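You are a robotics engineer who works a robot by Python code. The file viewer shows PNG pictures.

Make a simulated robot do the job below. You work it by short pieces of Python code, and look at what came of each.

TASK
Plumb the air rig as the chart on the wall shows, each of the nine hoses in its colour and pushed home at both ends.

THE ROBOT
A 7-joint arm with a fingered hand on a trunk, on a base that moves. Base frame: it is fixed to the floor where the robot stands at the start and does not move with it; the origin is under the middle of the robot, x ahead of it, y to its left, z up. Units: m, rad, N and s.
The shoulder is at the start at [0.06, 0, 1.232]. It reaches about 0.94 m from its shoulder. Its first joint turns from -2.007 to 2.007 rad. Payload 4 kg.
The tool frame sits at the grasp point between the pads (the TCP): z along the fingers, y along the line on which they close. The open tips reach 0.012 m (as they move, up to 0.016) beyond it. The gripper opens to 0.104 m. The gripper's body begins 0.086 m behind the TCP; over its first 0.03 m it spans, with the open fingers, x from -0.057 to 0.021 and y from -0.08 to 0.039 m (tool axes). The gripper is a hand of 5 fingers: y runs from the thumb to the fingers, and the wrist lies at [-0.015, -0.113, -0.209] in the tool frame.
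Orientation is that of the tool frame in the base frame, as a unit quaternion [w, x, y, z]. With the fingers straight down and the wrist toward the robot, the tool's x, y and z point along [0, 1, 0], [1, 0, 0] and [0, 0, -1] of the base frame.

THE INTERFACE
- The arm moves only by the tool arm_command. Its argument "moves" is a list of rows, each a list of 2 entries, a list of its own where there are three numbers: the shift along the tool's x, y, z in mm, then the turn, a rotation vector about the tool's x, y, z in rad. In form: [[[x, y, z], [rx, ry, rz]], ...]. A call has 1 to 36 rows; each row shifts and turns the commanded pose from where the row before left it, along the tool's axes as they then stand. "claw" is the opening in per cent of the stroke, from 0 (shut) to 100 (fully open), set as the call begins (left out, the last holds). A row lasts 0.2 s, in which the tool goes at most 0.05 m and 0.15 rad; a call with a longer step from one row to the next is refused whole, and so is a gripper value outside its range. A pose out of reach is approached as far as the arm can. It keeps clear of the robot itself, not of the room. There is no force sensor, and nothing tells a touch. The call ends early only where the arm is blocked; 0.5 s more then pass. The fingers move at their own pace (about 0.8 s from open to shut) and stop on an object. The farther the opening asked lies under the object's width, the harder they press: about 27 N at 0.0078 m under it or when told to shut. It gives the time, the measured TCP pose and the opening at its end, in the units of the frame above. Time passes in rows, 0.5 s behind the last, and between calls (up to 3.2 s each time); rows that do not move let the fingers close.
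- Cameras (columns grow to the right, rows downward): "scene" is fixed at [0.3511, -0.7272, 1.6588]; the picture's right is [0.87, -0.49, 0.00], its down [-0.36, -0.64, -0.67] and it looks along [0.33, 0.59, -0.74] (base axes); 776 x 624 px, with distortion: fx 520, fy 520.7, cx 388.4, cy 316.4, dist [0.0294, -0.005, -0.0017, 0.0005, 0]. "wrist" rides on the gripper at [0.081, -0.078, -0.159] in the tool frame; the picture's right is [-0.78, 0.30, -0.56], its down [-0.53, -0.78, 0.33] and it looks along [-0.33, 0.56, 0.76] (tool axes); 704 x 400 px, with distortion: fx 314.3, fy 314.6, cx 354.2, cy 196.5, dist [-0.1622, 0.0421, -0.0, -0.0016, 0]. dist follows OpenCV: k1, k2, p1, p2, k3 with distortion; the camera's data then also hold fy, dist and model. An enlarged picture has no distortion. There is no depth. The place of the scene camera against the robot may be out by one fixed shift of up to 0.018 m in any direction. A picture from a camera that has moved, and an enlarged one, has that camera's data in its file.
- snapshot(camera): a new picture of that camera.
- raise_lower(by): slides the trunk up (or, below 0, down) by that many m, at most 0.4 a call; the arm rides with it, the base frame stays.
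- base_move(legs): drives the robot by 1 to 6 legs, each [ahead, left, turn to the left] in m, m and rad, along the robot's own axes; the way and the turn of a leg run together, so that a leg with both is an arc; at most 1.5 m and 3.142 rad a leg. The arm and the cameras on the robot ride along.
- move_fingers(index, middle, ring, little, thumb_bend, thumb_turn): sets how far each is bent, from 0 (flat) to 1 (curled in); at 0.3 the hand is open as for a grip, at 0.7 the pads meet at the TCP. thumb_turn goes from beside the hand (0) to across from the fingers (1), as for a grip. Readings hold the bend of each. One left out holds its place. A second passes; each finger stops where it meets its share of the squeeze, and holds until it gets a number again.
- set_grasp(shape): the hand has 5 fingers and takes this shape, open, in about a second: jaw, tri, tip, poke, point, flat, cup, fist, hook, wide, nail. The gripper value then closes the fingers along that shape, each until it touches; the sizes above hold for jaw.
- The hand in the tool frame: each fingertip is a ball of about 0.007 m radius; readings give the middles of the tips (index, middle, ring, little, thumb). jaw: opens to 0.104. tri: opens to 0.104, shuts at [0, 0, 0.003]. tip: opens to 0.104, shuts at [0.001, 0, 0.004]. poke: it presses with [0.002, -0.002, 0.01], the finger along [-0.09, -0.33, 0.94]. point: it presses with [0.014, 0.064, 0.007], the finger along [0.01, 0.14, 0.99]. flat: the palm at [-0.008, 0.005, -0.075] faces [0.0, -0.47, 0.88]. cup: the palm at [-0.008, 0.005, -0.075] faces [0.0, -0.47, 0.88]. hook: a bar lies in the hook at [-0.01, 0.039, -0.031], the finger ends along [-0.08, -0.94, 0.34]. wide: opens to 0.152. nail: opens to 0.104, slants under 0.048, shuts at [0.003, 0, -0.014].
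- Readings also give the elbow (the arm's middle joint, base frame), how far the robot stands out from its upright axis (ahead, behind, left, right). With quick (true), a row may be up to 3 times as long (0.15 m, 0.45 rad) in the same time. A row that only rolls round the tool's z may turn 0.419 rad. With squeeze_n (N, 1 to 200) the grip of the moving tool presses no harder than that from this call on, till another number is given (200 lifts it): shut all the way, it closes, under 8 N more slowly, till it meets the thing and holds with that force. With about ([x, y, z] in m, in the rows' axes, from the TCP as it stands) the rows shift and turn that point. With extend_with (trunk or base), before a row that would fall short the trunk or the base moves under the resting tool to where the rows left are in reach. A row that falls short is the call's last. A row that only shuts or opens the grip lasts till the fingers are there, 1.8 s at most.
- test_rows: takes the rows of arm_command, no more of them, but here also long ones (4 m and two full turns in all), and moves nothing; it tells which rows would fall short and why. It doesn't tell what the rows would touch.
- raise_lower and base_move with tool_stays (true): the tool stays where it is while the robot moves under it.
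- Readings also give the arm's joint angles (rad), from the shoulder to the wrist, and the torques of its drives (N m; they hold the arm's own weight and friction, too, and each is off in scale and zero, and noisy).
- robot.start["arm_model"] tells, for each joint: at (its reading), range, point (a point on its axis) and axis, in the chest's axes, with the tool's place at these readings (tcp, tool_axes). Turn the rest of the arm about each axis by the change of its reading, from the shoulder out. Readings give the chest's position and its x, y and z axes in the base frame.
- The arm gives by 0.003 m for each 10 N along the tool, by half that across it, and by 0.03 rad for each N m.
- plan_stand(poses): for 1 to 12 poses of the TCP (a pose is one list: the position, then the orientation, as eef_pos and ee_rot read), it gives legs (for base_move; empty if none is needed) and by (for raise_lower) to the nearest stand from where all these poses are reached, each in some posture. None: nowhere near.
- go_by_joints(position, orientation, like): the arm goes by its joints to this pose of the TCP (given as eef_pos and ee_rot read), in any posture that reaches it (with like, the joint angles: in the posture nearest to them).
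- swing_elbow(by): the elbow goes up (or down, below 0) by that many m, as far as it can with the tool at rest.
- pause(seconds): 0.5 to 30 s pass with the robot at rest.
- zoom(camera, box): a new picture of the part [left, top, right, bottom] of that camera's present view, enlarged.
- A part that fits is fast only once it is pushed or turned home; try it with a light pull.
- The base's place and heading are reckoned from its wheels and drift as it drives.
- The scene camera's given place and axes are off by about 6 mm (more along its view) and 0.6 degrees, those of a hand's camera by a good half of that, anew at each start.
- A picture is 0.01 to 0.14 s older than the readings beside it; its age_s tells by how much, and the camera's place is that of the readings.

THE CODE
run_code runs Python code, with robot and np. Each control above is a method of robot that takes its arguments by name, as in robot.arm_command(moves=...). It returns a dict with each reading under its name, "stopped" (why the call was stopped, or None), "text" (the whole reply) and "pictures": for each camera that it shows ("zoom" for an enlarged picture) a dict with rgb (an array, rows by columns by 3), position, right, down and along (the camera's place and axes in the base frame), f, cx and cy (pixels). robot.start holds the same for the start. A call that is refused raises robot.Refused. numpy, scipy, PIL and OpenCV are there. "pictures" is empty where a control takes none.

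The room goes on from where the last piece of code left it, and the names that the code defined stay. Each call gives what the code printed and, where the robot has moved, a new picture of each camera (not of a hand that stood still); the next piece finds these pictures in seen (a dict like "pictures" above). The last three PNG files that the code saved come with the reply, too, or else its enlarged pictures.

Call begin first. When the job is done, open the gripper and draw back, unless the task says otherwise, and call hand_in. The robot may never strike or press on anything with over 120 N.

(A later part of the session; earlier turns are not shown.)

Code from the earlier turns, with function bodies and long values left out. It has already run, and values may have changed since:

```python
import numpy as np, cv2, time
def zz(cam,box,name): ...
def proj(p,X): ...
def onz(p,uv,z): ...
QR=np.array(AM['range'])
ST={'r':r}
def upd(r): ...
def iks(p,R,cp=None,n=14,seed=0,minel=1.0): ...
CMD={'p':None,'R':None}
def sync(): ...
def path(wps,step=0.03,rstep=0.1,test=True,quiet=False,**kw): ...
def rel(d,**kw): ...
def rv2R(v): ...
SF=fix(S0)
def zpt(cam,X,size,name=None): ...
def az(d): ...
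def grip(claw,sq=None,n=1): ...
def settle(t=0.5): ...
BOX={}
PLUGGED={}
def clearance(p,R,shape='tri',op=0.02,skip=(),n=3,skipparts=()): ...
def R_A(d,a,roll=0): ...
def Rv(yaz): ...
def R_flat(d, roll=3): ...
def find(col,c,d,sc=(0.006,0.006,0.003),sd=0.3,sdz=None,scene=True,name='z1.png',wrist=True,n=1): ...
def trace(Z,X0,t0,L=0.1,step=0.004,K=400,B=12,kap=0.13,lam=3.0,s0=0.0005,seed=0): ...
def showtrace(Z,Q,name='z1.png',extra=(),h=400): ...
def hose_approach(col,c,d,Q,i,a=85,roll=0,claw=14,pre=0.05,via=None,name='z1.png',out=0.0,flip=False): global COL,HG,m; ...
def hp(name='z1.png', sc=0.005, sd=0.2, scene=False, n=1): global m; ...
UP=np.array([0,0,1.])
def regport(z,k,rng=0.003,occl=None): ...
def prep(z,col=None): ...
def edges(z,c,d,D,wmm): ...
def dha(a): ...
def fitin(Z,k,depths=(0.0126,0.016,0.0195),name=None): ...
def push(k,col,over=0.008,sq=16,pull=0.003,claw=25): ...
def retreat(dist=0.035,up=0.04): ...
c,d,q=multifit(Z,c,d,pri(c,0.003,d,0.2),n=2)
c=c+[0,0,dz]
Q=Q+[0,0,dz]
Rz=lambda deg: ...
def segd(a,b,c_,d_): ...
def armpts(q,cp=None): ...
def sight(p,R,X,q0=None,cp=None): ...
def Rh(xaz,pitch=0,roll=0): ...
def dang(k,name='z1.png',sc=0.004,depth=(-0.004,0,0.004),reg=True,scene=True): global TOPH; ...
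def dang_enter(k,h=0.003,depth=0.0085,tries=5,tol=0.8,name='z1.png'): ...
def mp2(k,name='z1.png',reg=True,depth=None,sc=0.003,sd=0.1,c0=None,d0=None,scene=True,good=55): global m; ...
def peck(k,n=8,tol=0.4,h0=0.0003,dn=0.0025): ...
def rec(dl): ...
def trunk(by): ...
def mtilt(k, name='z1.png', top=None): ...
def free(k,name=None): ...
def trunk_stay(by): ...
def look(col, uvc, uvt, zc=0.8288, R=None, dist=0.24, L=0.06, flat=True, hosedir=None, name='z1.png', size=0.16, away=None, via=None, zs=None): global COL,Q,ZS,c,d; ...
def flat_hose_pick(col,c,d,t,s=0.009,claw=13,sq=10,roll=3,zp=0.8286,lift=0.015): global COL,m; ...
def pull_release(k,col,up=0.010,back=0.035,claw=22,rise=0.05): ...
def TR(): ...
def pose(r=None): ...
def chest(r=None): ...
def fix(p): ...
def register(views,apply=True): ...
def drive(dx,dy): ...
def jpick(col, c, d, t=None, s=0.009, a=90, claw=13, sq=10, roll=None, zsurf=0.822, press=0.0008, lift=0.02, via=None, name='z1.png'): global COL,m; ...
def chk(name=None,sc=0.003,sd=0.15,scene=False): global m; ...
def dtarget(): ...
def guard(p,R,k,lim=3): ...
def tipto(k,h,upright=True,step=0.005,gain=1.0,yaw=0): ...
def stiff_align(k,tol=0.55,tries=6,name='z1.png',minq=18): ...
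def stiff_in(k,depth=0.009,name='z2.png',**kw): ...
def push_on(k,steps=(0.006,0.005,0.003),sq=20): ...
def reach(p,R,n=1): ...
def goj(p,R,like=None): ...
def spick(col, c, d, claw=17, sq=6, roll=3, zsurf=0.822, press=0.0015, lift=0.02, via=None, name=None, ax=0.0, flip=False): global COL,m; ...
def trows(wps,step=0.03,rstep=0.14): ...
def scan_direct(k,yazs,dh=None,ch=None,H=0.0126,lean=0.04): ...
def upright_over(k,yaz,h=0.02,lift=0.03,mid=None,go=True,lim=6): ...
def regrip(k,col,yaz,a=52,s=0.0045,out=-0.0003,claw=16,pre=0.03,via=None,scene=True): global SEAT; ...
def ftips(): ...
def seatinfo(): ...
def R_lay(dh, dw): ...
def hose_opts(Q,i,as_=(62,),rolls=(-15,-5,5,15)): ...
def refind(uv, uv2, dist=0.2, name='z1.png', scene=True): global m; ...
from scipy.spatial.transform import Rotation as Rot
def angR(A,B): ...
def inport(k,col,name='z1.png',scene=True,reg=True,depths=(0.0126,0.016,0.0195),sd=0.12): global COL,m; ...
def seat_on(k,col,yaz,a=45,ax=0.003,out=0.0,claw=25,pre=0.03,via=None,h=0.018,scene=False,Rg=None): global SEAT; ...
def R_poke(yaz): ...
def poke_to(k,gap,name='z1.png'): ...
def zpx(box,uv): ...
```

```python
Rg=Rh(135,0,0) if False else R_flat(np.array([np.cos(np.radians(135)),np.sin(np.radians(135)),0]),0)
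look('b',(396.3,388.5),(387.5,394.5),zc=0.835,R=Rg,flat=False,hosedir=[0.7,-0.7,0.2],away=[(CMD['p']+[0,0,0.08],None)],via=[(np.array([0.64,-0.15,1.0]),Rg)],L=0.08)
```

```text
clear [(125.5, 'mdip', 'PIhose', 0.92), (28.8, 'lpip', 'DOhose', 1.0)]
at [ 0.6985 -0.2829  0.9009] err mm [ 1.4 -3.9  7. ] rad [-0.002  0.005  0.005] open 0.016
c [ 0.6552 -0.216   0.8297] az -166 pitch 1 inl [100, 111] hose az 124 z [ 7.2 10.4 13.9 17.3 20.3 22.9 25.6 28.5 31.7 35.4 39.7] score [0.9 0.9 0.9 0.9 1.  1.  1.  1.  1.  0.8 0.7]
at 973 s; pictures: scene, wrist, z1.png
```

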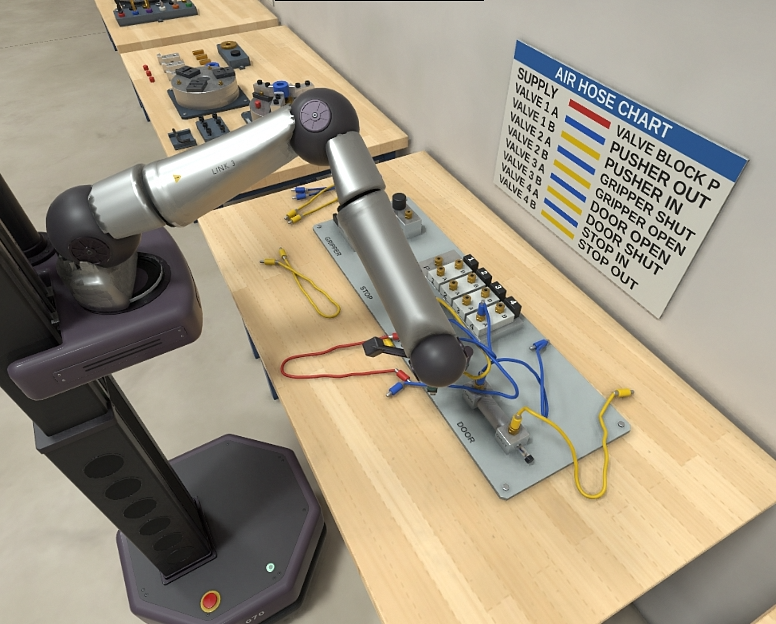

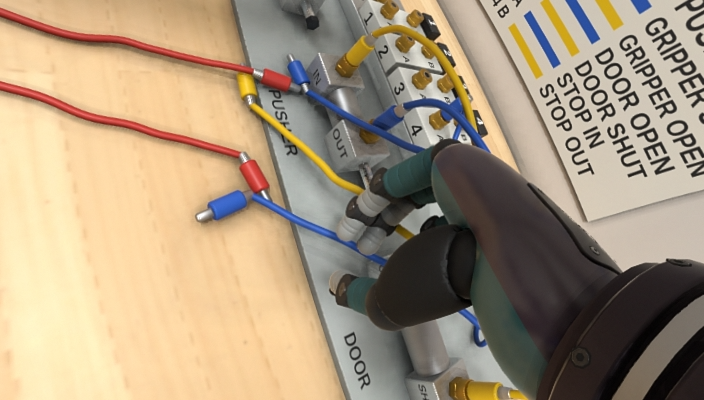

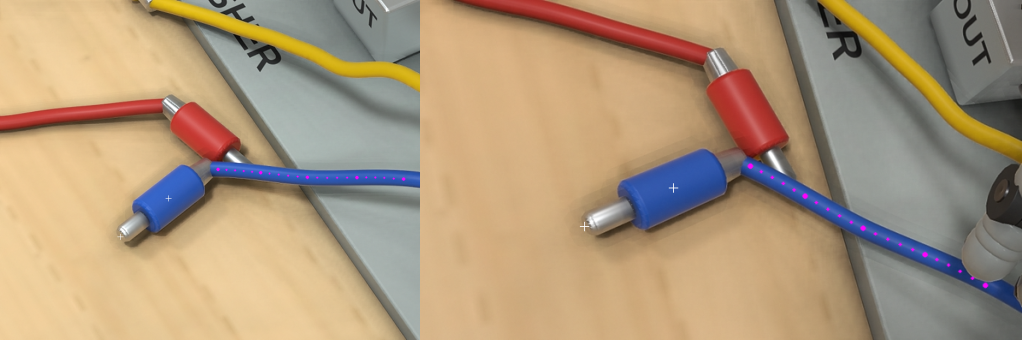

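```python
hose_opts(Q,11,as_=(78,),rolls=(-5,0,5))
hose_approach('b',c,d,Q,11,a=78,roll=0,claw=13,pre=0.04,via=[(CMD['p']+[0,0,0.015],None)])
```

```text
78 -5 [(8.9, 'itip', 'panel'), (11.3, 'mtip', 'panel'), (11.5, 'ttip', 'panel')] 0.0 0.83 [ 0.4  1.2 -0.6  1.6 -1.4 -1.2  0.3]
78 0 [(7.7, 'itip', 'panel'), (10.1, 'mtip', 'panel'), (12.6, 'ttip', 'panel')] 0.0 0.88 [ 0.3  1.2 -0.6  1.7 -1.4 -1.1  0.4]
78 5 [(6.5, 'itip', 'panel'), (8.9, 'mtip', 'panel'), (12.4, 'idip', 'panel')] 0.0 0.93 [ 0.2  1.2 -0.7  1.7 -1.4 -1.1  0.5]
 clear [(28.9, 'lpip', 'DOhose', 0.08), (34.0, 'lpip', 'DOhose', 0.08), (23.6, 'itip', 'panel', 1.0), (7.7, 'itip', 'panel', 1.0)]
  t=975.3 locate score 1.00 inl [99] shift [-0.3 -1.3 -0.6] hand [ 56.6 -11.5  31.3] a=100.3 dy=-0.87
  t=977.2 locate score 1.00 inl [105] shift [ 0.9 -1.3 -0.4] hand [ 55.4 -13.2  13.1] a=101.5 dy=-0.87
   e [-0.  -0.   0.3]
at 977 s; pictures: scene, wrist, z1.png
```

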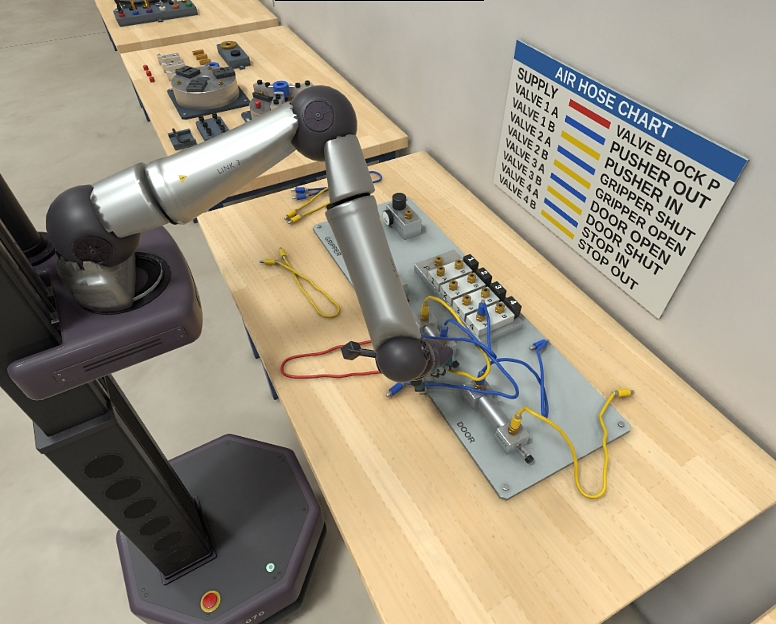

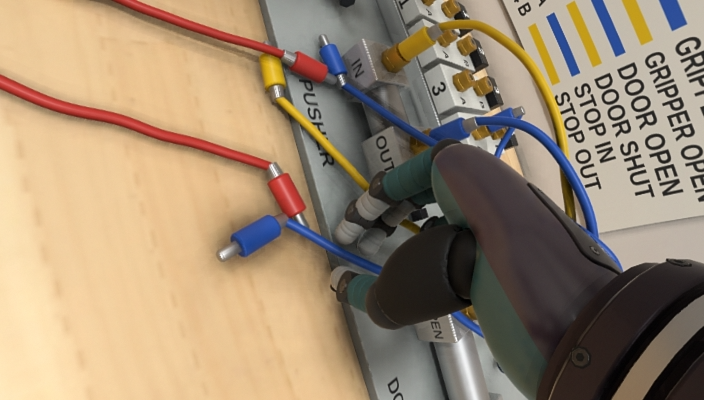

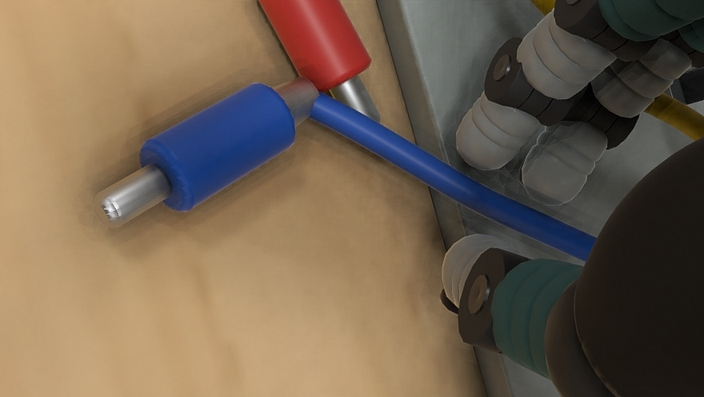

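```python
grip(0,sq=6)
p0=CMD['p'].copy();R0=CMD['R'].copy()
path([(p0+[0,0,0.012],None,0.006),(p0+[-0.035,-0.045,0.012],Rz(30)@R0,0.012)],rstep=0.08,test=False);settle()
zpt('wrist',pose()[0]+pose()[1]@np.array([0.03,0,0.01]),0.16,'z1.png');print(ftips())
```

```text
at [ 0.6683 -0.2911  0.8631] err mm [ 1.4 -2.2  4. ] rad [-0.001  0.004  0.004] open 0.0001
[[7.6, -2.2, 3.5], [-8.5, 6.2, 4.6], [0.2, -7.4, 3.9]]
at 982 s; pictures: scene, wrist, z1.png
```

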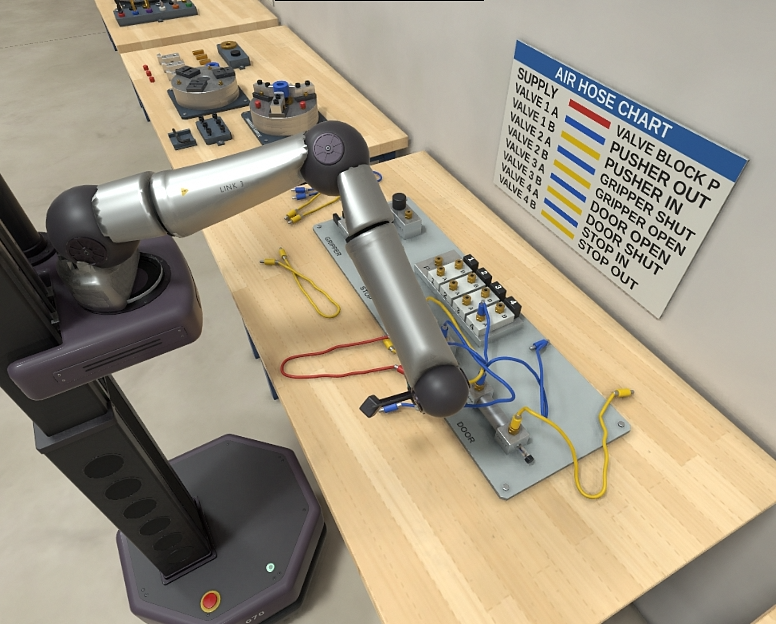

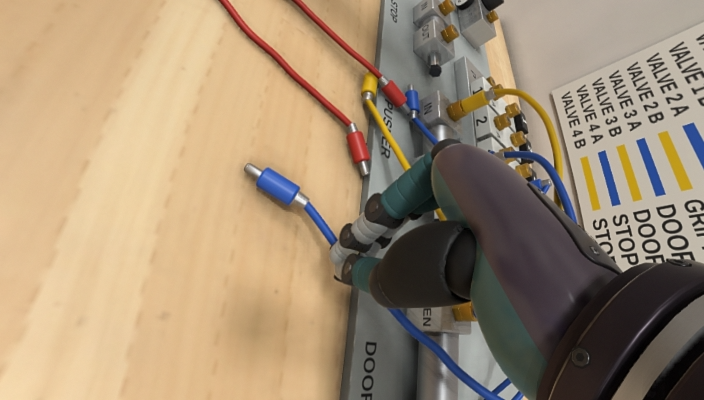

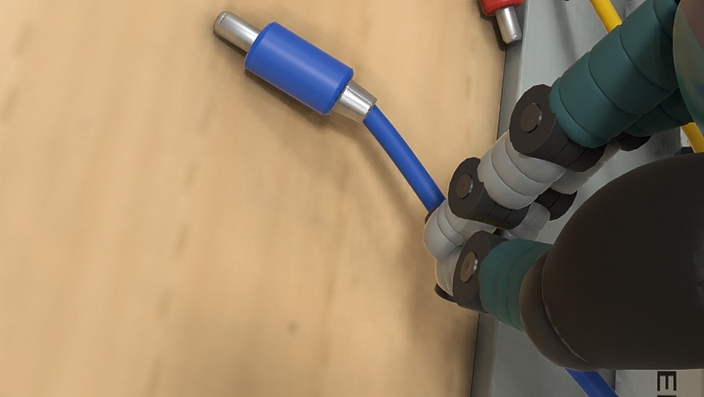

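```python
rel([0,0,-0.012],step=0.006,test=False,quiet=True);grip(22)
rel([0,0,0.03],step=0.01,test=False,quiet=True)
path([(CMD['p']+[0.0,0.07,0.10],None)],step=0.04,quiet=True);settle()
zz('scene',(360,370,460,450),'z2.png');SFp=seen['scene']
```

```text
at [ 0.6691 -0.2916  0.8517] err mm [ 2.2 -2.7  4.6] rad [-0.001  0.004  0.002] open 0.0001
at [ 0.6672 -0.2908  0.8815] err mm [ 0.3 -1.9  4.4] rad [-0.001  0.004 -0.   ] open 0.0235
at [ 0.6615 -0.2196  0.9817] err mm [-5.5 -0.7  4.6] rad [0.001 0.005 0.002] open 0.0235
at 990 s; pictures: scene, wrist, z2.png
```

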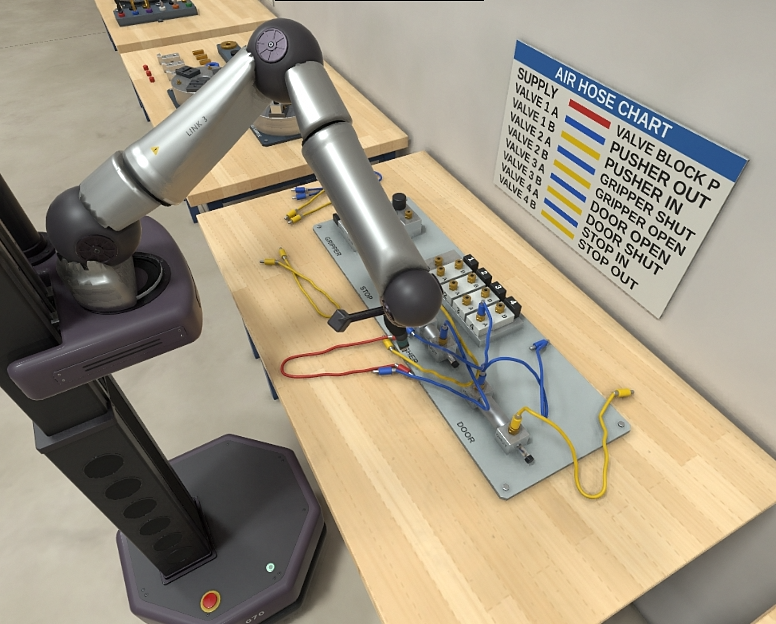

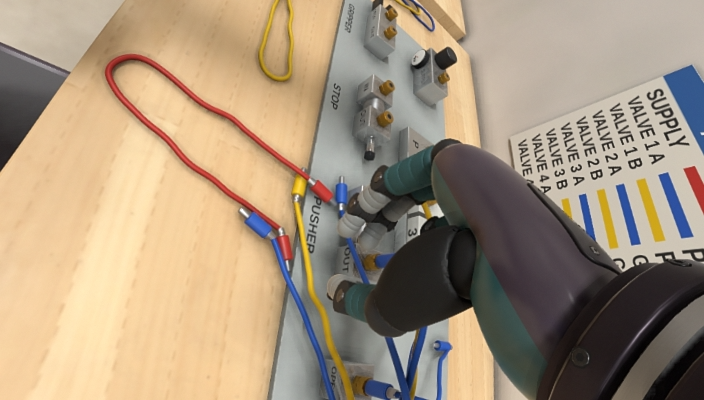

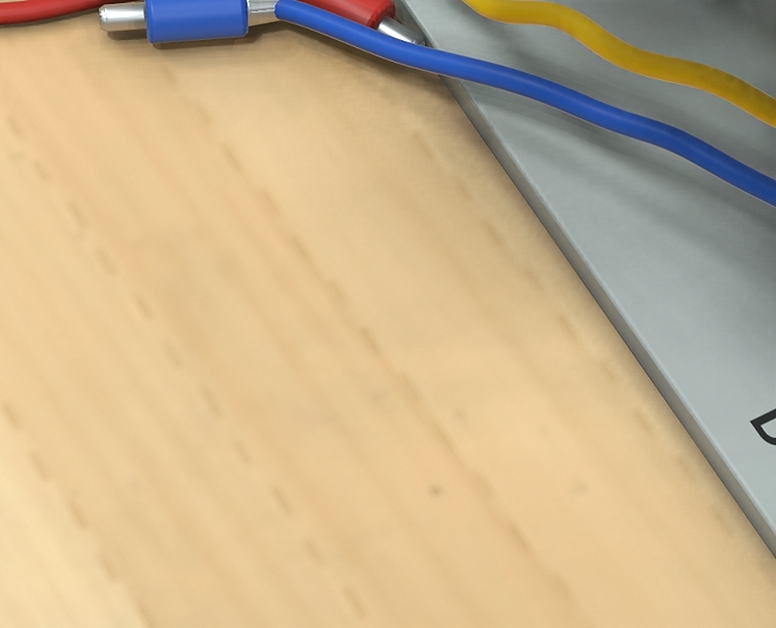

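```python
path([(np.array([0.66,-0.05,1.05]),Rz(-50)@CMD['R'])],step=0.04,rstep=0.14,quiet=True);settle()
zz('scene',(365,300,565,430),'z2.png');zpt('wrist',[0.70,-0.16,0.83],0.25,'z1.png');
```

```text
at [ 0.6614 -0.0525  1.0556] err mm [ 1.4 -2.5  5.6] rad [0.    0.005 0.004] open 0.0235
at 993 s; pictures: scene, wrist, z2.png, z1.png
```

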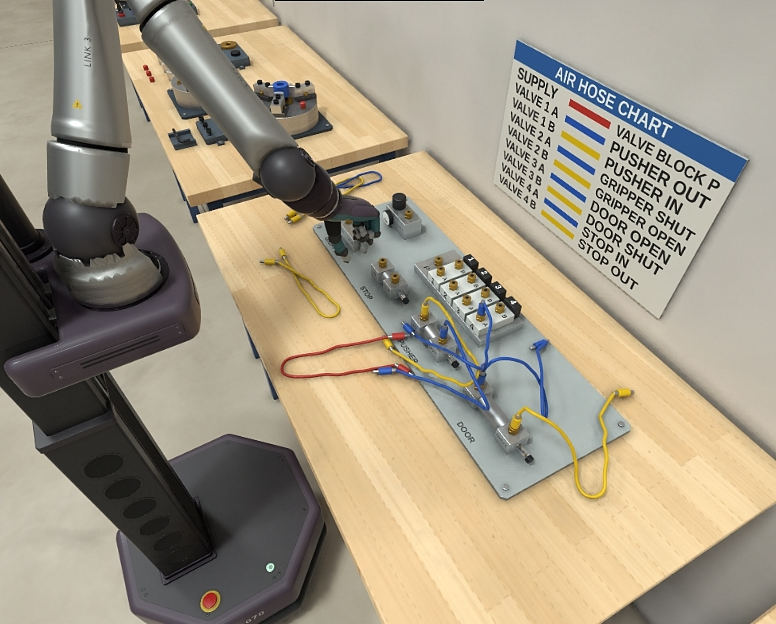

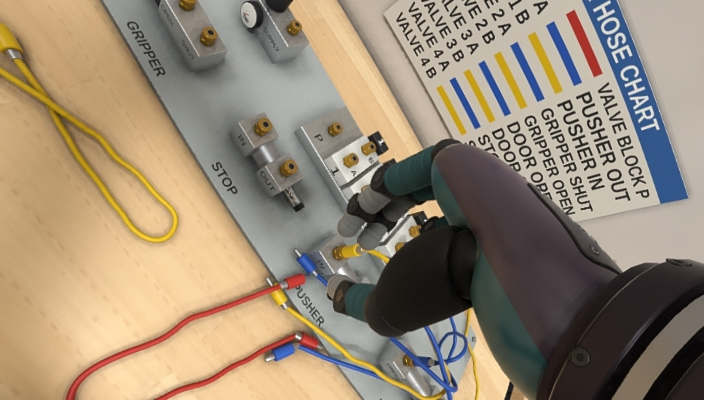

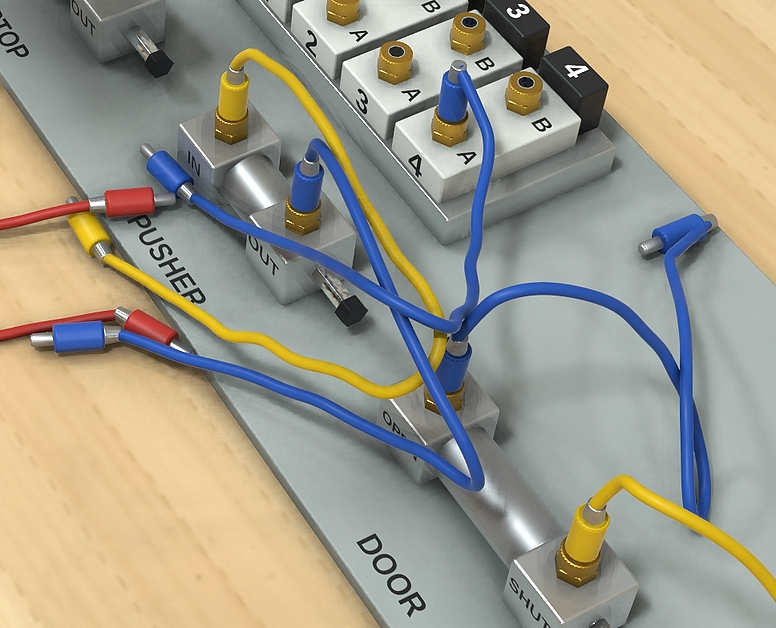

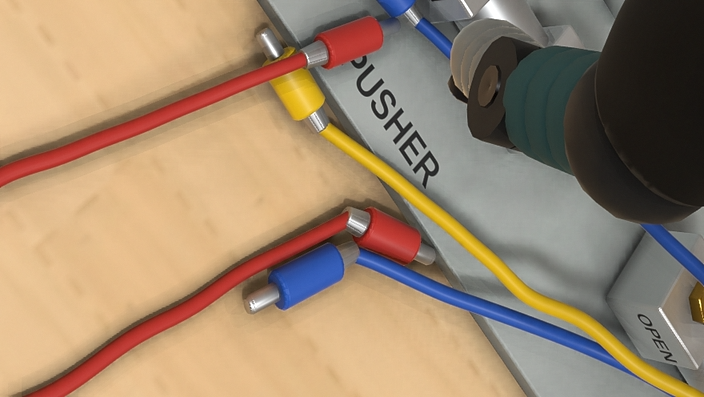

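```python
zY=zz('scene',(590,370,660,430),'z1.png')
print(onz(SF,(624,394),0.8288),onz(SF,(632,393),0.8288),onz(SF,(615,394),0.83),onz(SF,(604,415),0.84))
def dvec(azd,pit=0): return np.array([np.cos(np.radians(azd))*np.cos(np.radians(pit)),np.sin(np.radians(azd))*np.cos(np.radians(pit)),np.sin(np.radians(pit))])
for cp in ([0.2276,0,1.22],[0.33,-0.05,1.15],[0.36,-0.10,1.15],[0.40,-0.10,1.12]):
    out=[]
    for p,R in (([1.035,-0.375,0.835],R_A(dvec(25),90)),([0.93,-0.14,0.95],R_A(dvec(0),90)),([0.93,-0.14,0.95],R_A(dvec(60),90)),([0.96,-0.27,0.84],R_A(dvec(60),90))):
        s=iks(np.array(p),R,cp=cp,n=4,minel=0.95);out.append((round(s[0][0],2),np.round(s[0][1],1).tolist()) if s else None)
    print(cp,out)
```

```text
[ 1.028  -0.4441  0.8288] [ 1.0429 -0.4499  0.8288] [ 1.0123 -0.436   0.83  ] [ 0.9525 -0.4629  0.84  ]
[0.2276, 0, 1.22] [None, (0.86, [-0.3, 1.4, -0.9, 0.9, 0.2, 1.0, 1.5]), (1.3, [0.1, 1.0, -0.1, 1.3, -0.7, 0.2, 1.0]), (0.84, [0.5, 1.4, 0.2, 0.9, -0.9, 0.3, 0.8])]
[0.33, -0.05, 1.15] [(0.83, [0.4, 1.3, 0.1, 0.9, -1.0, 0.7, 1.4]), (1.1, [-0.6, 1.1, -1.0, 1.4, 0.3, 0.9, 1.4]), (0.86, [-0.2, 0.7, -0.5, 1.8, 0.0, 0.1, 0.5]), (1.13, [0.3, 1.0, -0.2, 1.5, -0.0, -0.0, 0.3])]
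[0.36, -0.1, 1.15] [(1.09, [0.3, 1.2, -0.0, 1.1, -0.9, 0.6, 1.6]), (1.1, [-0.6, 0.9, -0.6, 1.5, -0.2, 0.9, 1.8]), (0.74, [-0.5, 0.7, -0.6, 1.9, 0.1, 0.1, 0.5]), (0.96, [0.1, 1.0, -0.2, 1.7, 0.0, -0.1, 0.3])]
[0.4, -0.1, 1.12] [(1.3, [0.3, 1.0, -0.1, 1.3, -0.9, 0.5, 1.6]), (0.96, [-0.7, 0.8, -0.7, 1.7, -0.2, 0.9, 1.8]), (0.61, [-0.6, 0.6, -0.7, 2.0, 0.1, 0.1, 0.5]), (0.8, [0.1, 0.8, -0.2, 1.9, 0.0, -0.2, 0.3])]
at 993 s; pictures: z1.png
```

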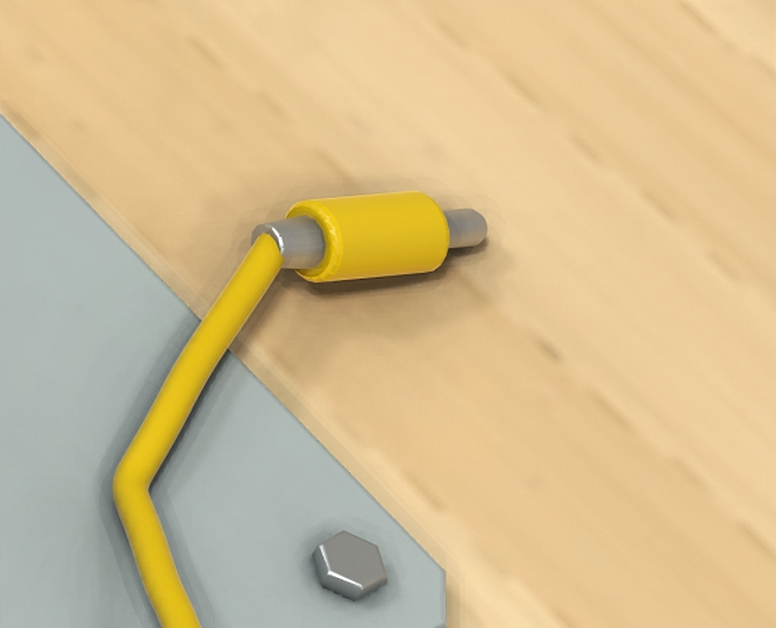

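```python
R0=np.array([[0,1,0],[1,0,0],[0,0,-1.]])
path([(np.array([0.78,0.03,1.04]),R0)],step=0.04,rstep=0.14,quiet=True)
trunk_stay(-0.03)
drive(0.12,-0.11)
VIEWS2=[((0.88,-0.05,1.03),R0),((0.89,0.03,1.03),Rz(-25)@R0)]
register(VIEWS2);print(chest()[0])
```

```text
[0.3456, -0.1041, -0.0] None
obs [7, 4] shift mm [ 0.  -1.1] yaw mrad -0.5 max res 2.2
[ 0.349  -0.104   1.1914]
at 1002 s; pictures: scene, wrist, none.png
```

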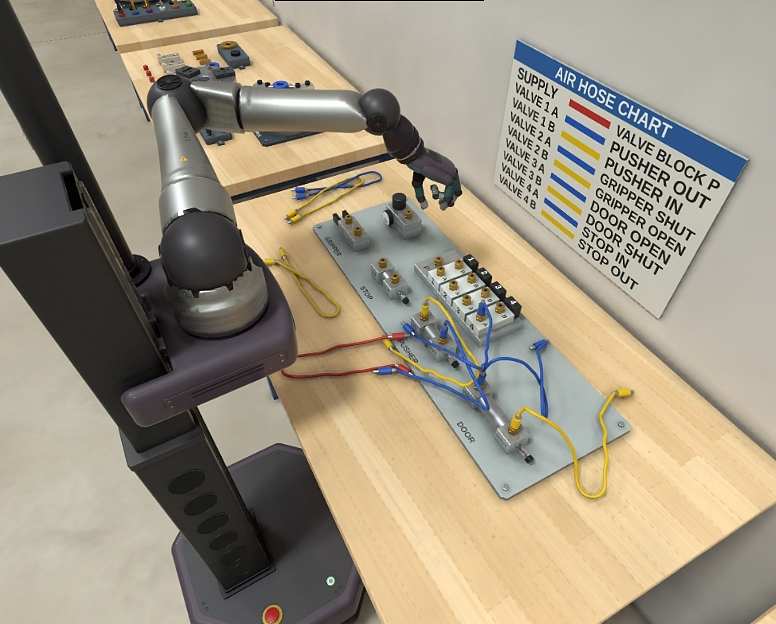

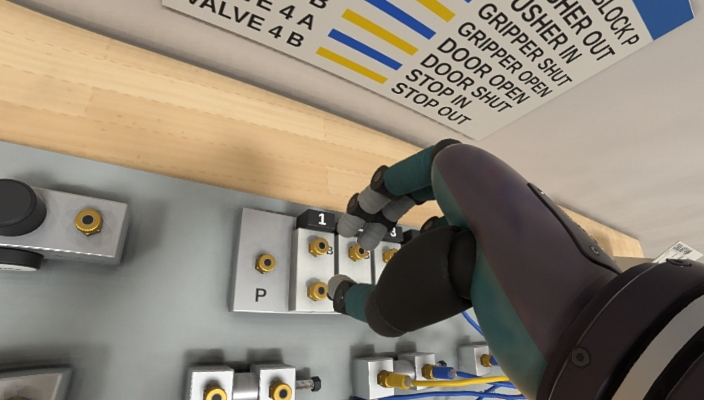

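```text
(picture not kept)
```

```python
Rg=R_A(dvec(25),90)
look('y',(624.5,393.8),(633,393),zc=0.830,R=Rg,flat=False,hosedir=-dvec(25,-8),via=[(np.array([0.93,-0.25,1.03]),Rg)],L=0.06)
print(d,Q[:8])
```

```text
clear [(82.7, 'ttip', '4Ahose', 0.75), (47.2, 'ttip', 'panel', 1.0)]
TEST: would fall short: row 1, 2, 3, 4, 5, 6, 7, 8 (row 1: joint 7 at its end (1 is at the shoulder); short by 0.035 m and 0.105 rad; another posture of the arm reaches the last pose; with extend_with the robot looks for a place from which the rows are in reach)
Traceback (most recent call last):
  File "code226", line 2, in <module>
    look('y',(624.5,393.8),(633,393),zc=0.830,R=Rg,flat=False,hosedir=-dvec(25,-8),via=[(np.array([0.93,-0.25,1.03]),Rg)],L=0.06)
    ~~~~^^^^^^^^^^^^^^^^^^^^^^^^^^^^^^^^^^^^^^^^^^^^^^^^^^^^^^^^^^^^^^^^^^^^^^^^^^^^^^^^^^^^^^^^^^^^^^^^^^^^^^^^^^^^^^^^^^^^^^^^^
  File "code148", line 9, in look
    path(wps,rstep=0.14,step=0.04,quiet=True,claw=16);settle()
    ~~~~^^^^^^^^^^^^^^^^^^^^^^^^^^^^^^^^^^^^^^^^^^^^^
  File "code8", line 28, in path
    raise RuntimeError('unreachable')
RuntimeError: unreachable
at 1002 s; pictures: scene, wrist, 1756_zoom.png
```

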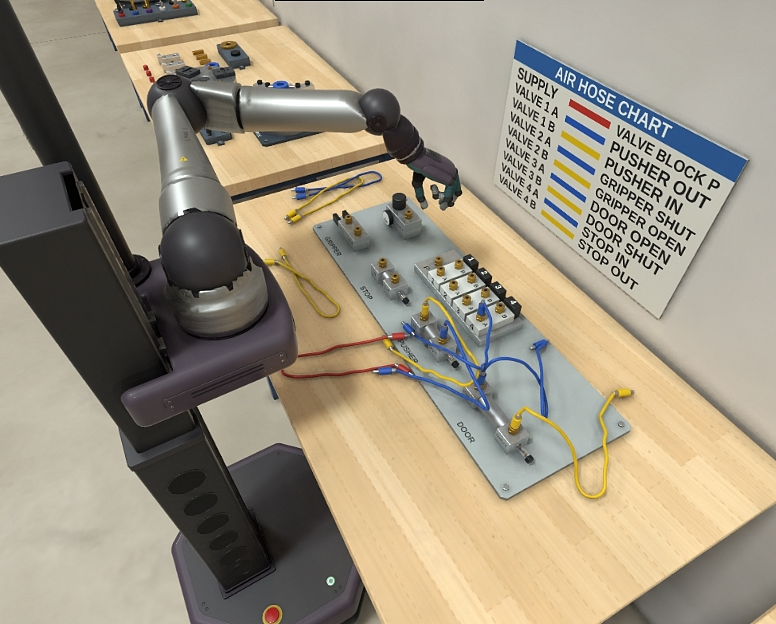

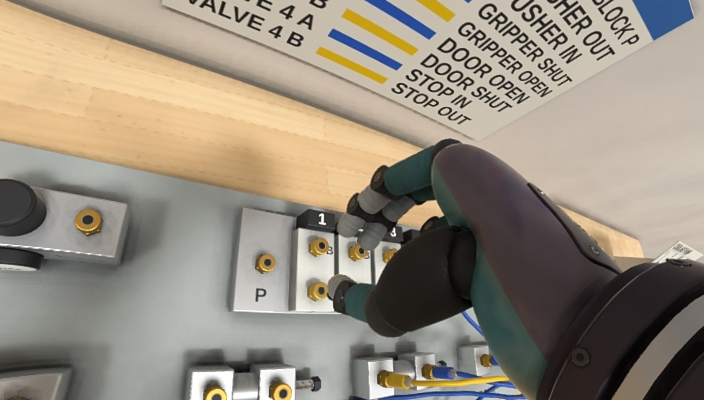

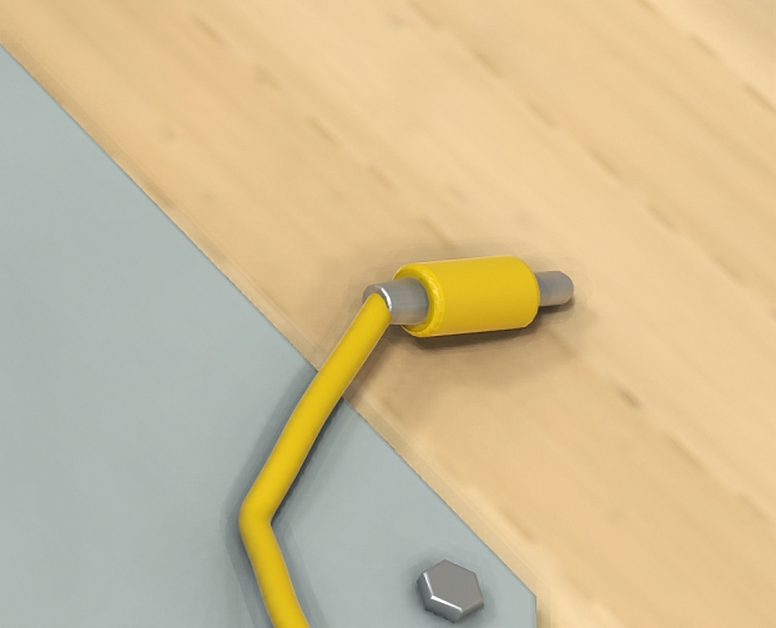

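```python
print(ST['r']['joint angles'],QR.T)
p1=np.array([0.92,-0.15,1.04]);print(reach(p1,Rg,6))
s=iks(p1,Rg,n=8,minel=1.1);like=[o for o in s if abs(o[1][0])<1.2][0][1];print(np.round(like,2))
goj(p1,Rg,like)
look('y',(624.5,393.8),(633,393),zc=0.830,R=Rg,flat=False,hosedir=-dvec(25,-8),via=[(np.array([0.93,-0.30,1.03]),Rg)],L=0.06)
print(d,Q[:8])
```

```text
[-1.375, 1.41, -1.602, 1.902, -1.642, -0.908, 3.004] [[-1.9548 -0.3142 -2.5656  0.0349 -2.8623 -2.0071 -3.002 ]
 [ 1.9548  2.7053  2.5656  2.6529  2.8623  2.0071  3.002 ]]
[(0.93, [-0.6, 0.7, -0.6, 1.7, -0.4, 0.7, 1.5]), (0.93, [-0.8, 0.8, -1.0, 1.7, 0.1, 0.6, 1.1])]
[-0.56  0.67 -0.61  1.72 -0.4   0.66  1.53]
q [-0.57  0.67 -0.61  1.72 -0.4   0.66  1.54]
 clear [(90.9, 'ttip', '4Ahose', 0.33), (47.2, 'ttip', 'panel', 1.0)]
c [ 1.0281 -0.4404  0.8289] az -17 pitch -11 inl [98, 97] hose az 20 z [10.9 11.1 11.3 11.6 11.9 12.  11.6 11.1] score [1.  1.  1.  0.9 0.9 0.9 0.9 0.9]
[ 0.9395 -0.2794 -0.1982] [[ 1.005  -0.4364  0.8329]
 [ 1.0014 -0.4378  0.833 ]
 [ 0.9977 -0.4391  0.8331]
 [ 0.9939 -0.4405  0.8332]
 [ 0.9902 -0.4419  0.8333]
 [ 0.9865 -0.4432  0.8335]
 [ 0.9827 -0.4446  0.8336]
 [ 0.979  -0.446   0.8338]]
at 1008 s; pictures: scene, wrist, z1.png
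```

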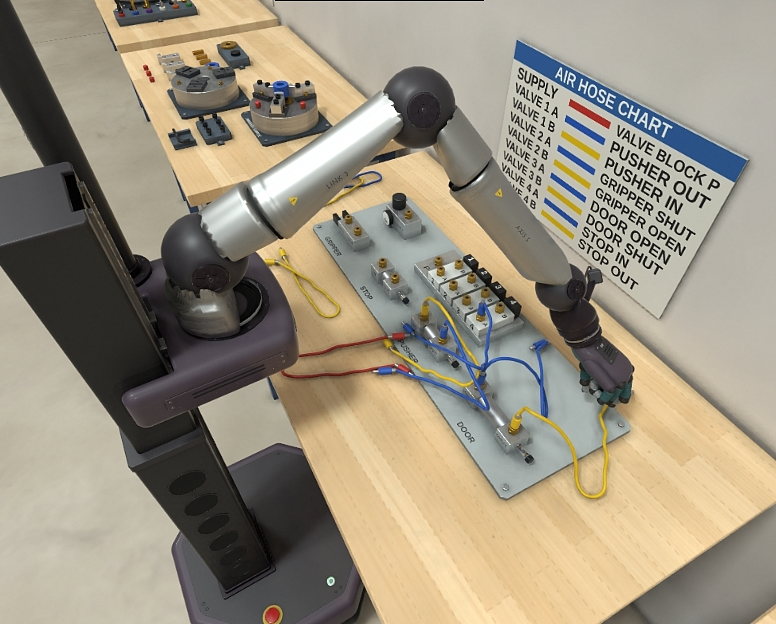

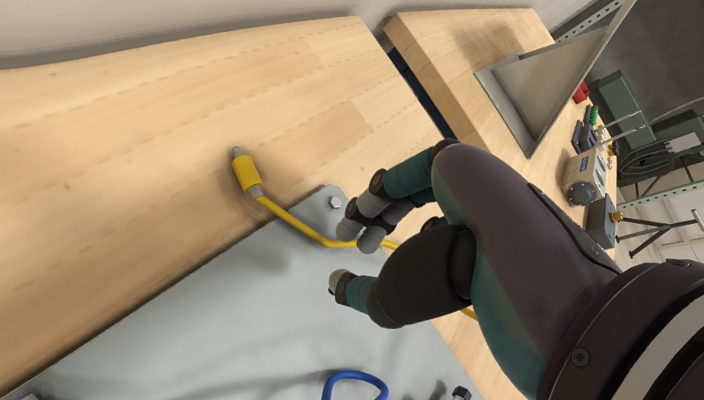

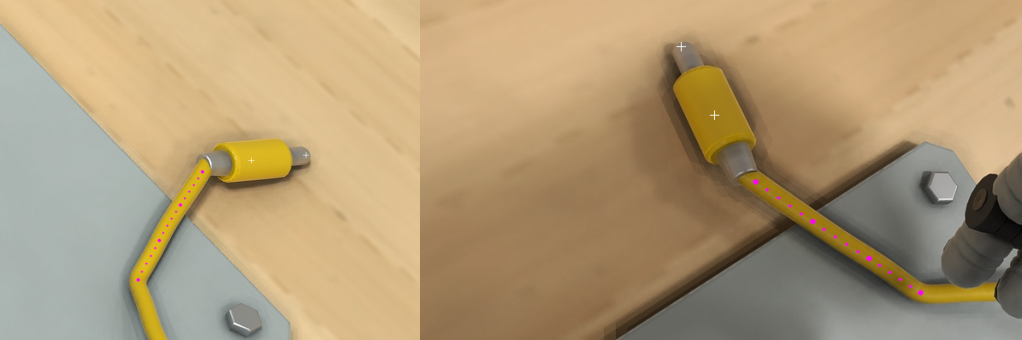

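```python
dz=np.array([d[0],d[1],0]);dz/=np.linalg.norm(dz)
print(reach(c,R_A(dz,90,3)))
spick('y',c,d,lift=0.003,via=[(CMD['p']+[0.02,0,0.0],None)])
mv=dvec(22)*0.026
path([(CMD['p']+mv,None,0.008),(CMD['p']+mv-UP*0.0025,None,0.004)],test=False,quiet=True);grip(18)
c=c+mv
rel([0,0,0.03],step=0.01,test=False,quiet=True);settle()
m=find('y',c,dz,sc=(0.004,0.004,0.001),sd=0.3,sdz=0.1,scene=False)
```

```text
[(0.29, [0.3, 1.7, -0.6, 0.3, -0.0, 1.2, 1.6])]
 clear [(47.2, 'ttip', 'panel', 0.08), (13.0, 'cam', 'wall', 1.0), (13.0, 'cam', 'wall', 0.08), (-1.6, 'itip', 'table', 1.0)]
  t=1011.0 locate score 0.94 inl [92] shift [-0.2 -0.6  0.6] hand [ 1.3  4.  19.3] a=78.6 dy=0.01
  open 0.0118
at [ 1.0426 -0.4358  0.8385] err mm [-10.7  -2.6   3.4] rad [-0.001  0.006  0.001] open 0.0118
at [ 1.0415 -0.4369  0.8681] err mm [-11.8  -3.7   3. ] rad [0.003 0.005 0.003] open 0.0195
  t=1018.5 score 0.72 inl [61] c [ 1.0433 -0.4353  0.8293] az -10 pitch -1 | hand [ 0.5  0.3 38.5] a=89.1 dy=-0.12
at 1018 s; pictures: scene, wrist, z1.png
```

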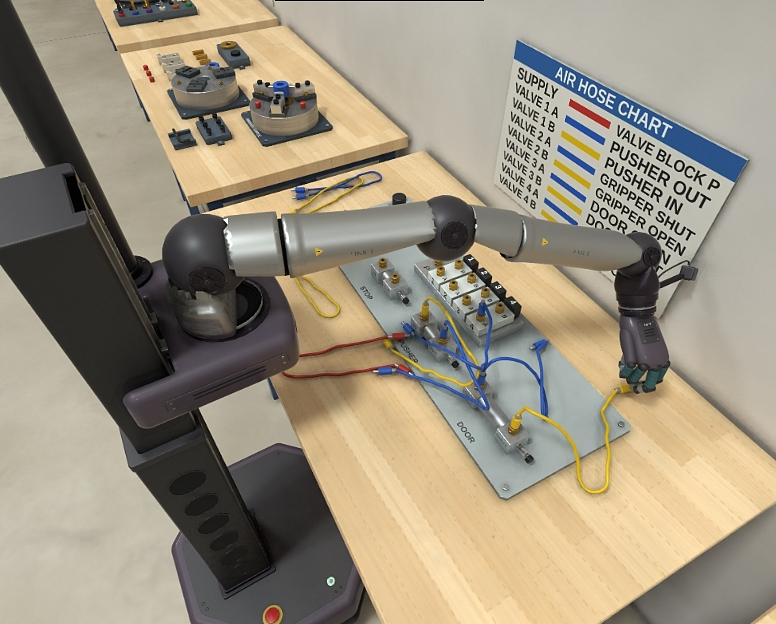

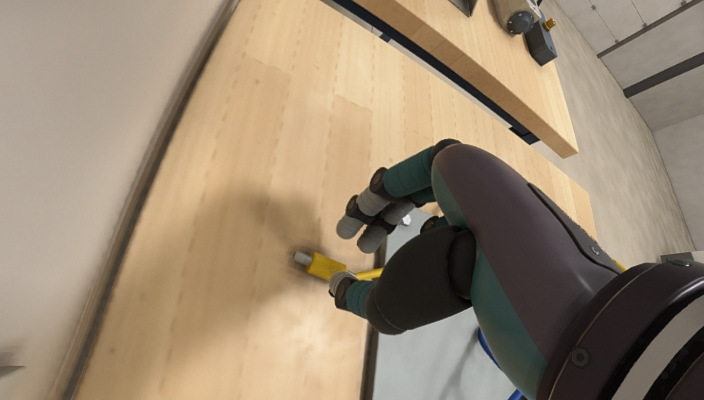

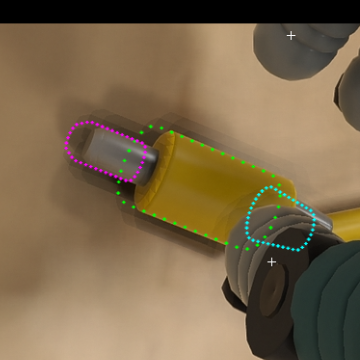

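```python
print(ST['r']['joint angles'],ST['r']['joint torques']);print(clearance(*pose(),op=0.02))
zz('scene',(640,230,740,310),'z2.png')
sync()
path([(CMD['p']+[-0.04,0,0.02],None)],step=0.015);print(ST['r']['joint angles'],ST['r']['joint torques'])
```

```text
[0.29, 1.609, -0.415, 0.244, -0.185, 1.299, 1.634] [0.06, -23.94, -2.27, -7.24, -0.72, -0.07, 0.09]
[(-0.6, 'cam', 'wall'), (34.3, 'itip', 'table'), (34.4, 'mtip', 'table')]
at [ 1.0023 -0.4373  0.89  ] err mm [ 0.7 -0.3  1.8] rad [ 0.002 -0.     0.   ] open 0.0195
[0.187, 1.401, -0.506, 0.719, -0.11, 1.054, 1.63] [0.16, -22.99, -3.81, -5.64, -0.74, -0.11, 0.06]
at 1020 s; pictures: scene, wrist, z2.png
```

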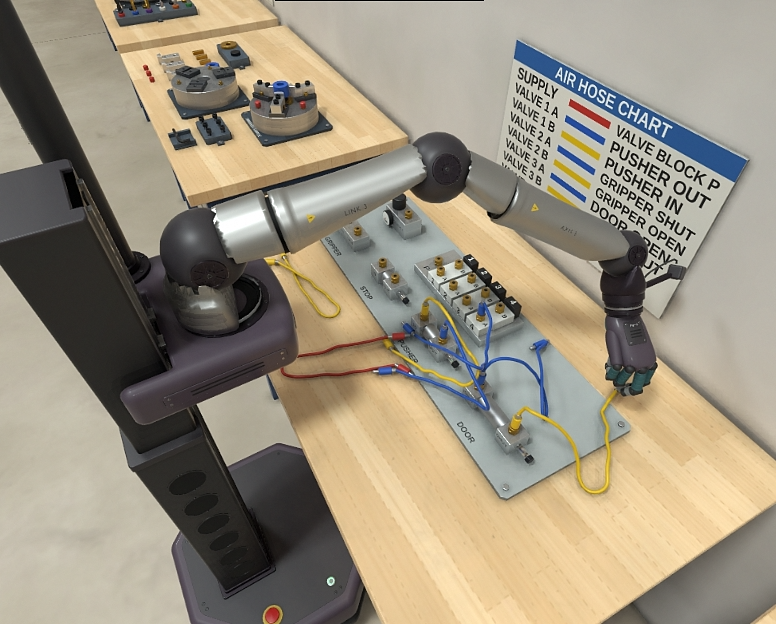

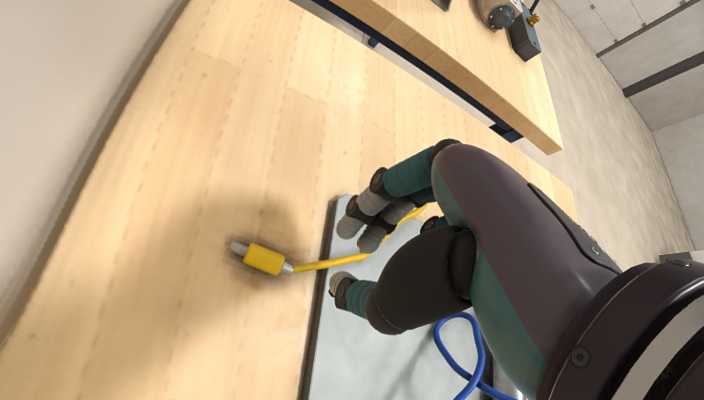

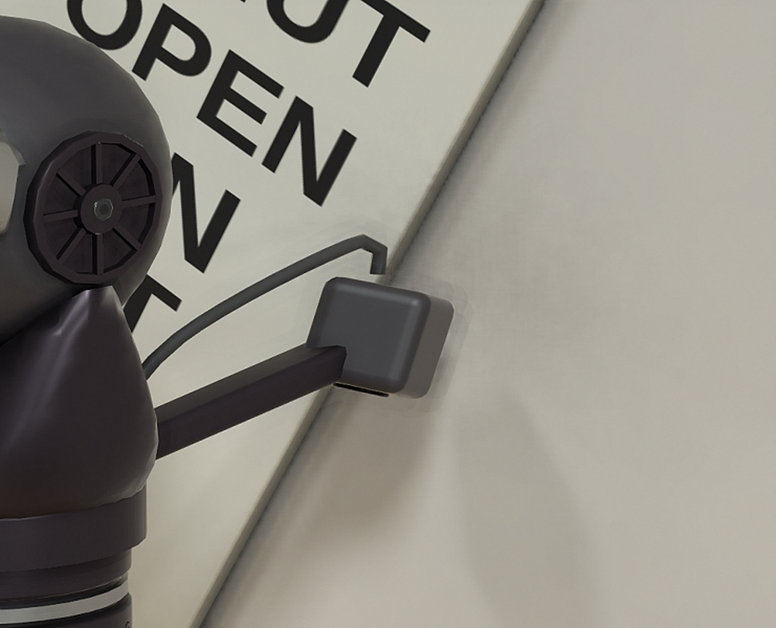

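```python
_path0=path
FING=('itip','idip','imid','ipip','mtip','mdip','mpip','ttip','tdip')
def path(wps,step=0.03,rstep=0.1,test=True,quiet=False,force=False,**kw):
    if not force:
        p,R=CMD['p'],CMD['R']
        c0=[x for x in clearance(p,R,op=0.015,n=3,skipparts=FING) if not x[2].endswith('hose')]
        lim=min(4,c0[0][0]-1) if c0 else 4
        for w in wps:
            p1=p if w[0] is None else np.array(w[0]);R1=R if w[1] is None else w[1];rv=Rot.from_matrix(R1@R.T).as_rotvec()
            n=int(max(1,np.linalg.norm(p1-p)/0.03,np.linalg.norm(rv)/0.2))
            for i in range(1,n+1):
                cl=[x for x in clearance(p+(p1-p)*i/n,rv2R(rv*i/n)@R,op=0.015,n=3,skipparts=FING) if not x[2].endswith('hose')]
                if cl and cl[0][0]<lim: raise RuntimeError('body too close %s'%cl[:2])
            p,R=p1,R1
    return _path0(wps,step=step,rstep=rstep,test=test,quiet=quiet,**kw)
Rg=R_A(dvec(18),90)
uvc=proj(SF,np.array([1.0433,-0.4353,0.8293]));uvt=proj(SF,np.array([1.0433,-0.4353,0.8293])+dvec(-10)*0.025);print(uvc,uvt)
look('y',uvc,uvt,zc=0.8293,R=Rg,flat=False,hosedir=-dvec(18,-4),away=[(np.array([0.93,-0.36,0.95]),Rg)],L=0.06)
print(d,Q[:8])
```

```text
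[626.3056 387.3054] [637.2177 383.712 ]
 clear [(46.5, 'ttip', 'panel', 1.0)]
c [ 1.0395 -0.4351  0.8281] az -12 pitch -8 inl [101, 118] hose az 19 z [ 8.7  9.1  9.8 10.5 11.1 11.3 11.2 10.8] score [1.  1.  1.  1.  0.9 0.9 0.9 0.9]
[ 0.97   -0.2004 -0.1374] [[ 1.0156 -0.4325  0.8307]
 [ 1.0119 -0.4338  0.8309]
 [ 1.0082 -0.435   0.8311]
 [ 1.0045 -0.4363  0.8314]
 [ 1.0007 -0.4375  0.8318]
 [ 0.9969 -0.4388  0.8322]
 [ 0.9931 -0.44    0.8325]
 [ 0.9894 -0.4414  0.8329]]
at 1023 s; pictures: scene, wrist, z1.png
```

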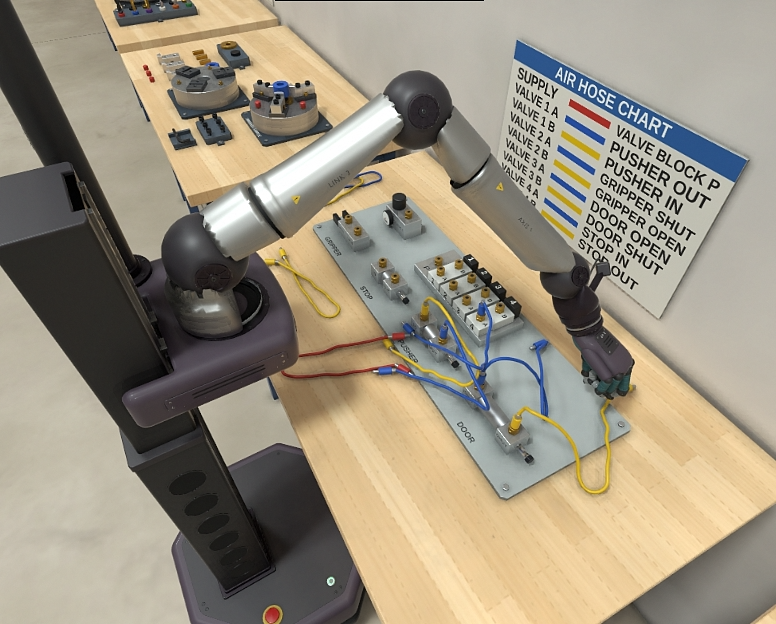

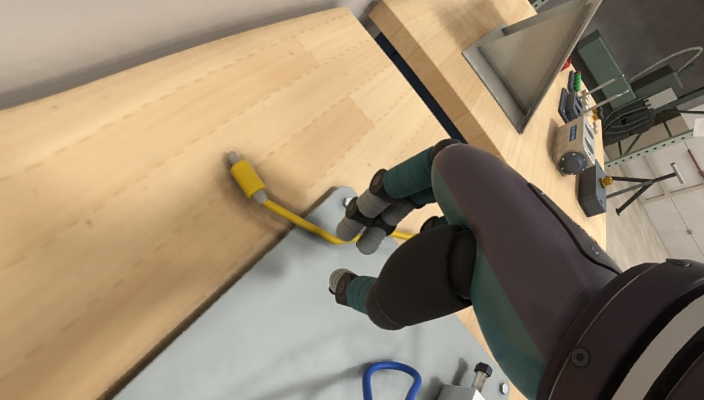

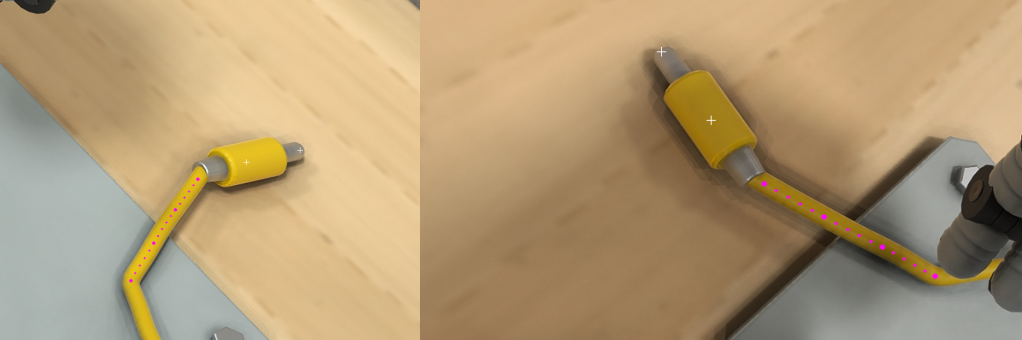

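```python
Q2=(Q[:-1]+Q[1:])/2
hose_opts(Q2,3,as_=(86,),rolls=(0,3))
hose_approach('y',c,d,Q2,3,a=86,roll=2,claw=12,pre=0.04,via=[(CMD['p']+[0.02,0,0.0],None)])
```

```text
86 0 [(0.6, 'ttip', 'panel'), (1.5, 'ttip', 'table'), (2.1, 'itip', 'table')] 0.0 0.99 [ 0.2  1.4 -0.4  1.  -0.3  0.5  1.3]
86 3 [(0.9, 'ttip', 'panel'), (1.3, 'itip', 'table'), (1.6, 'mtip', 'table')] 0.0 0.95 [ 0.2  1.3 -0.4  1.  -0.3  0.5  1.2]
 clear [(46.5, 'ttip', 'panel', 0.08), (35.2, 'ttip', 'panel', 1.0), (12.3, 'ttip', 'panel', 1.0), (0.9, 'ttip', 'panel', 1.0)]
  t=1024.8 locate score 1.00 inl [86] shift [ 0.  -1.  -0.4] hand [34.9 11.5 22.3] a=83.0 dy=0.50
  t=1026.3 locate score 1.00 inl [92] shift [ 0.1 -0.4  0.5] hand [35.7 12.7  7.1] a=83.3 dy=0.50
   e [0.4 1.9 0.8]
  t=1027.3 locate score 1.00 inl [96] shift [ 0.1 -1.2  0.6] hand [35.1 10.4  4.7] a=83.6 dy=0.50
   e [-0.2 -0.4 -1.6]
at 1028 s; pictures: scene, wrist, z1.png
```

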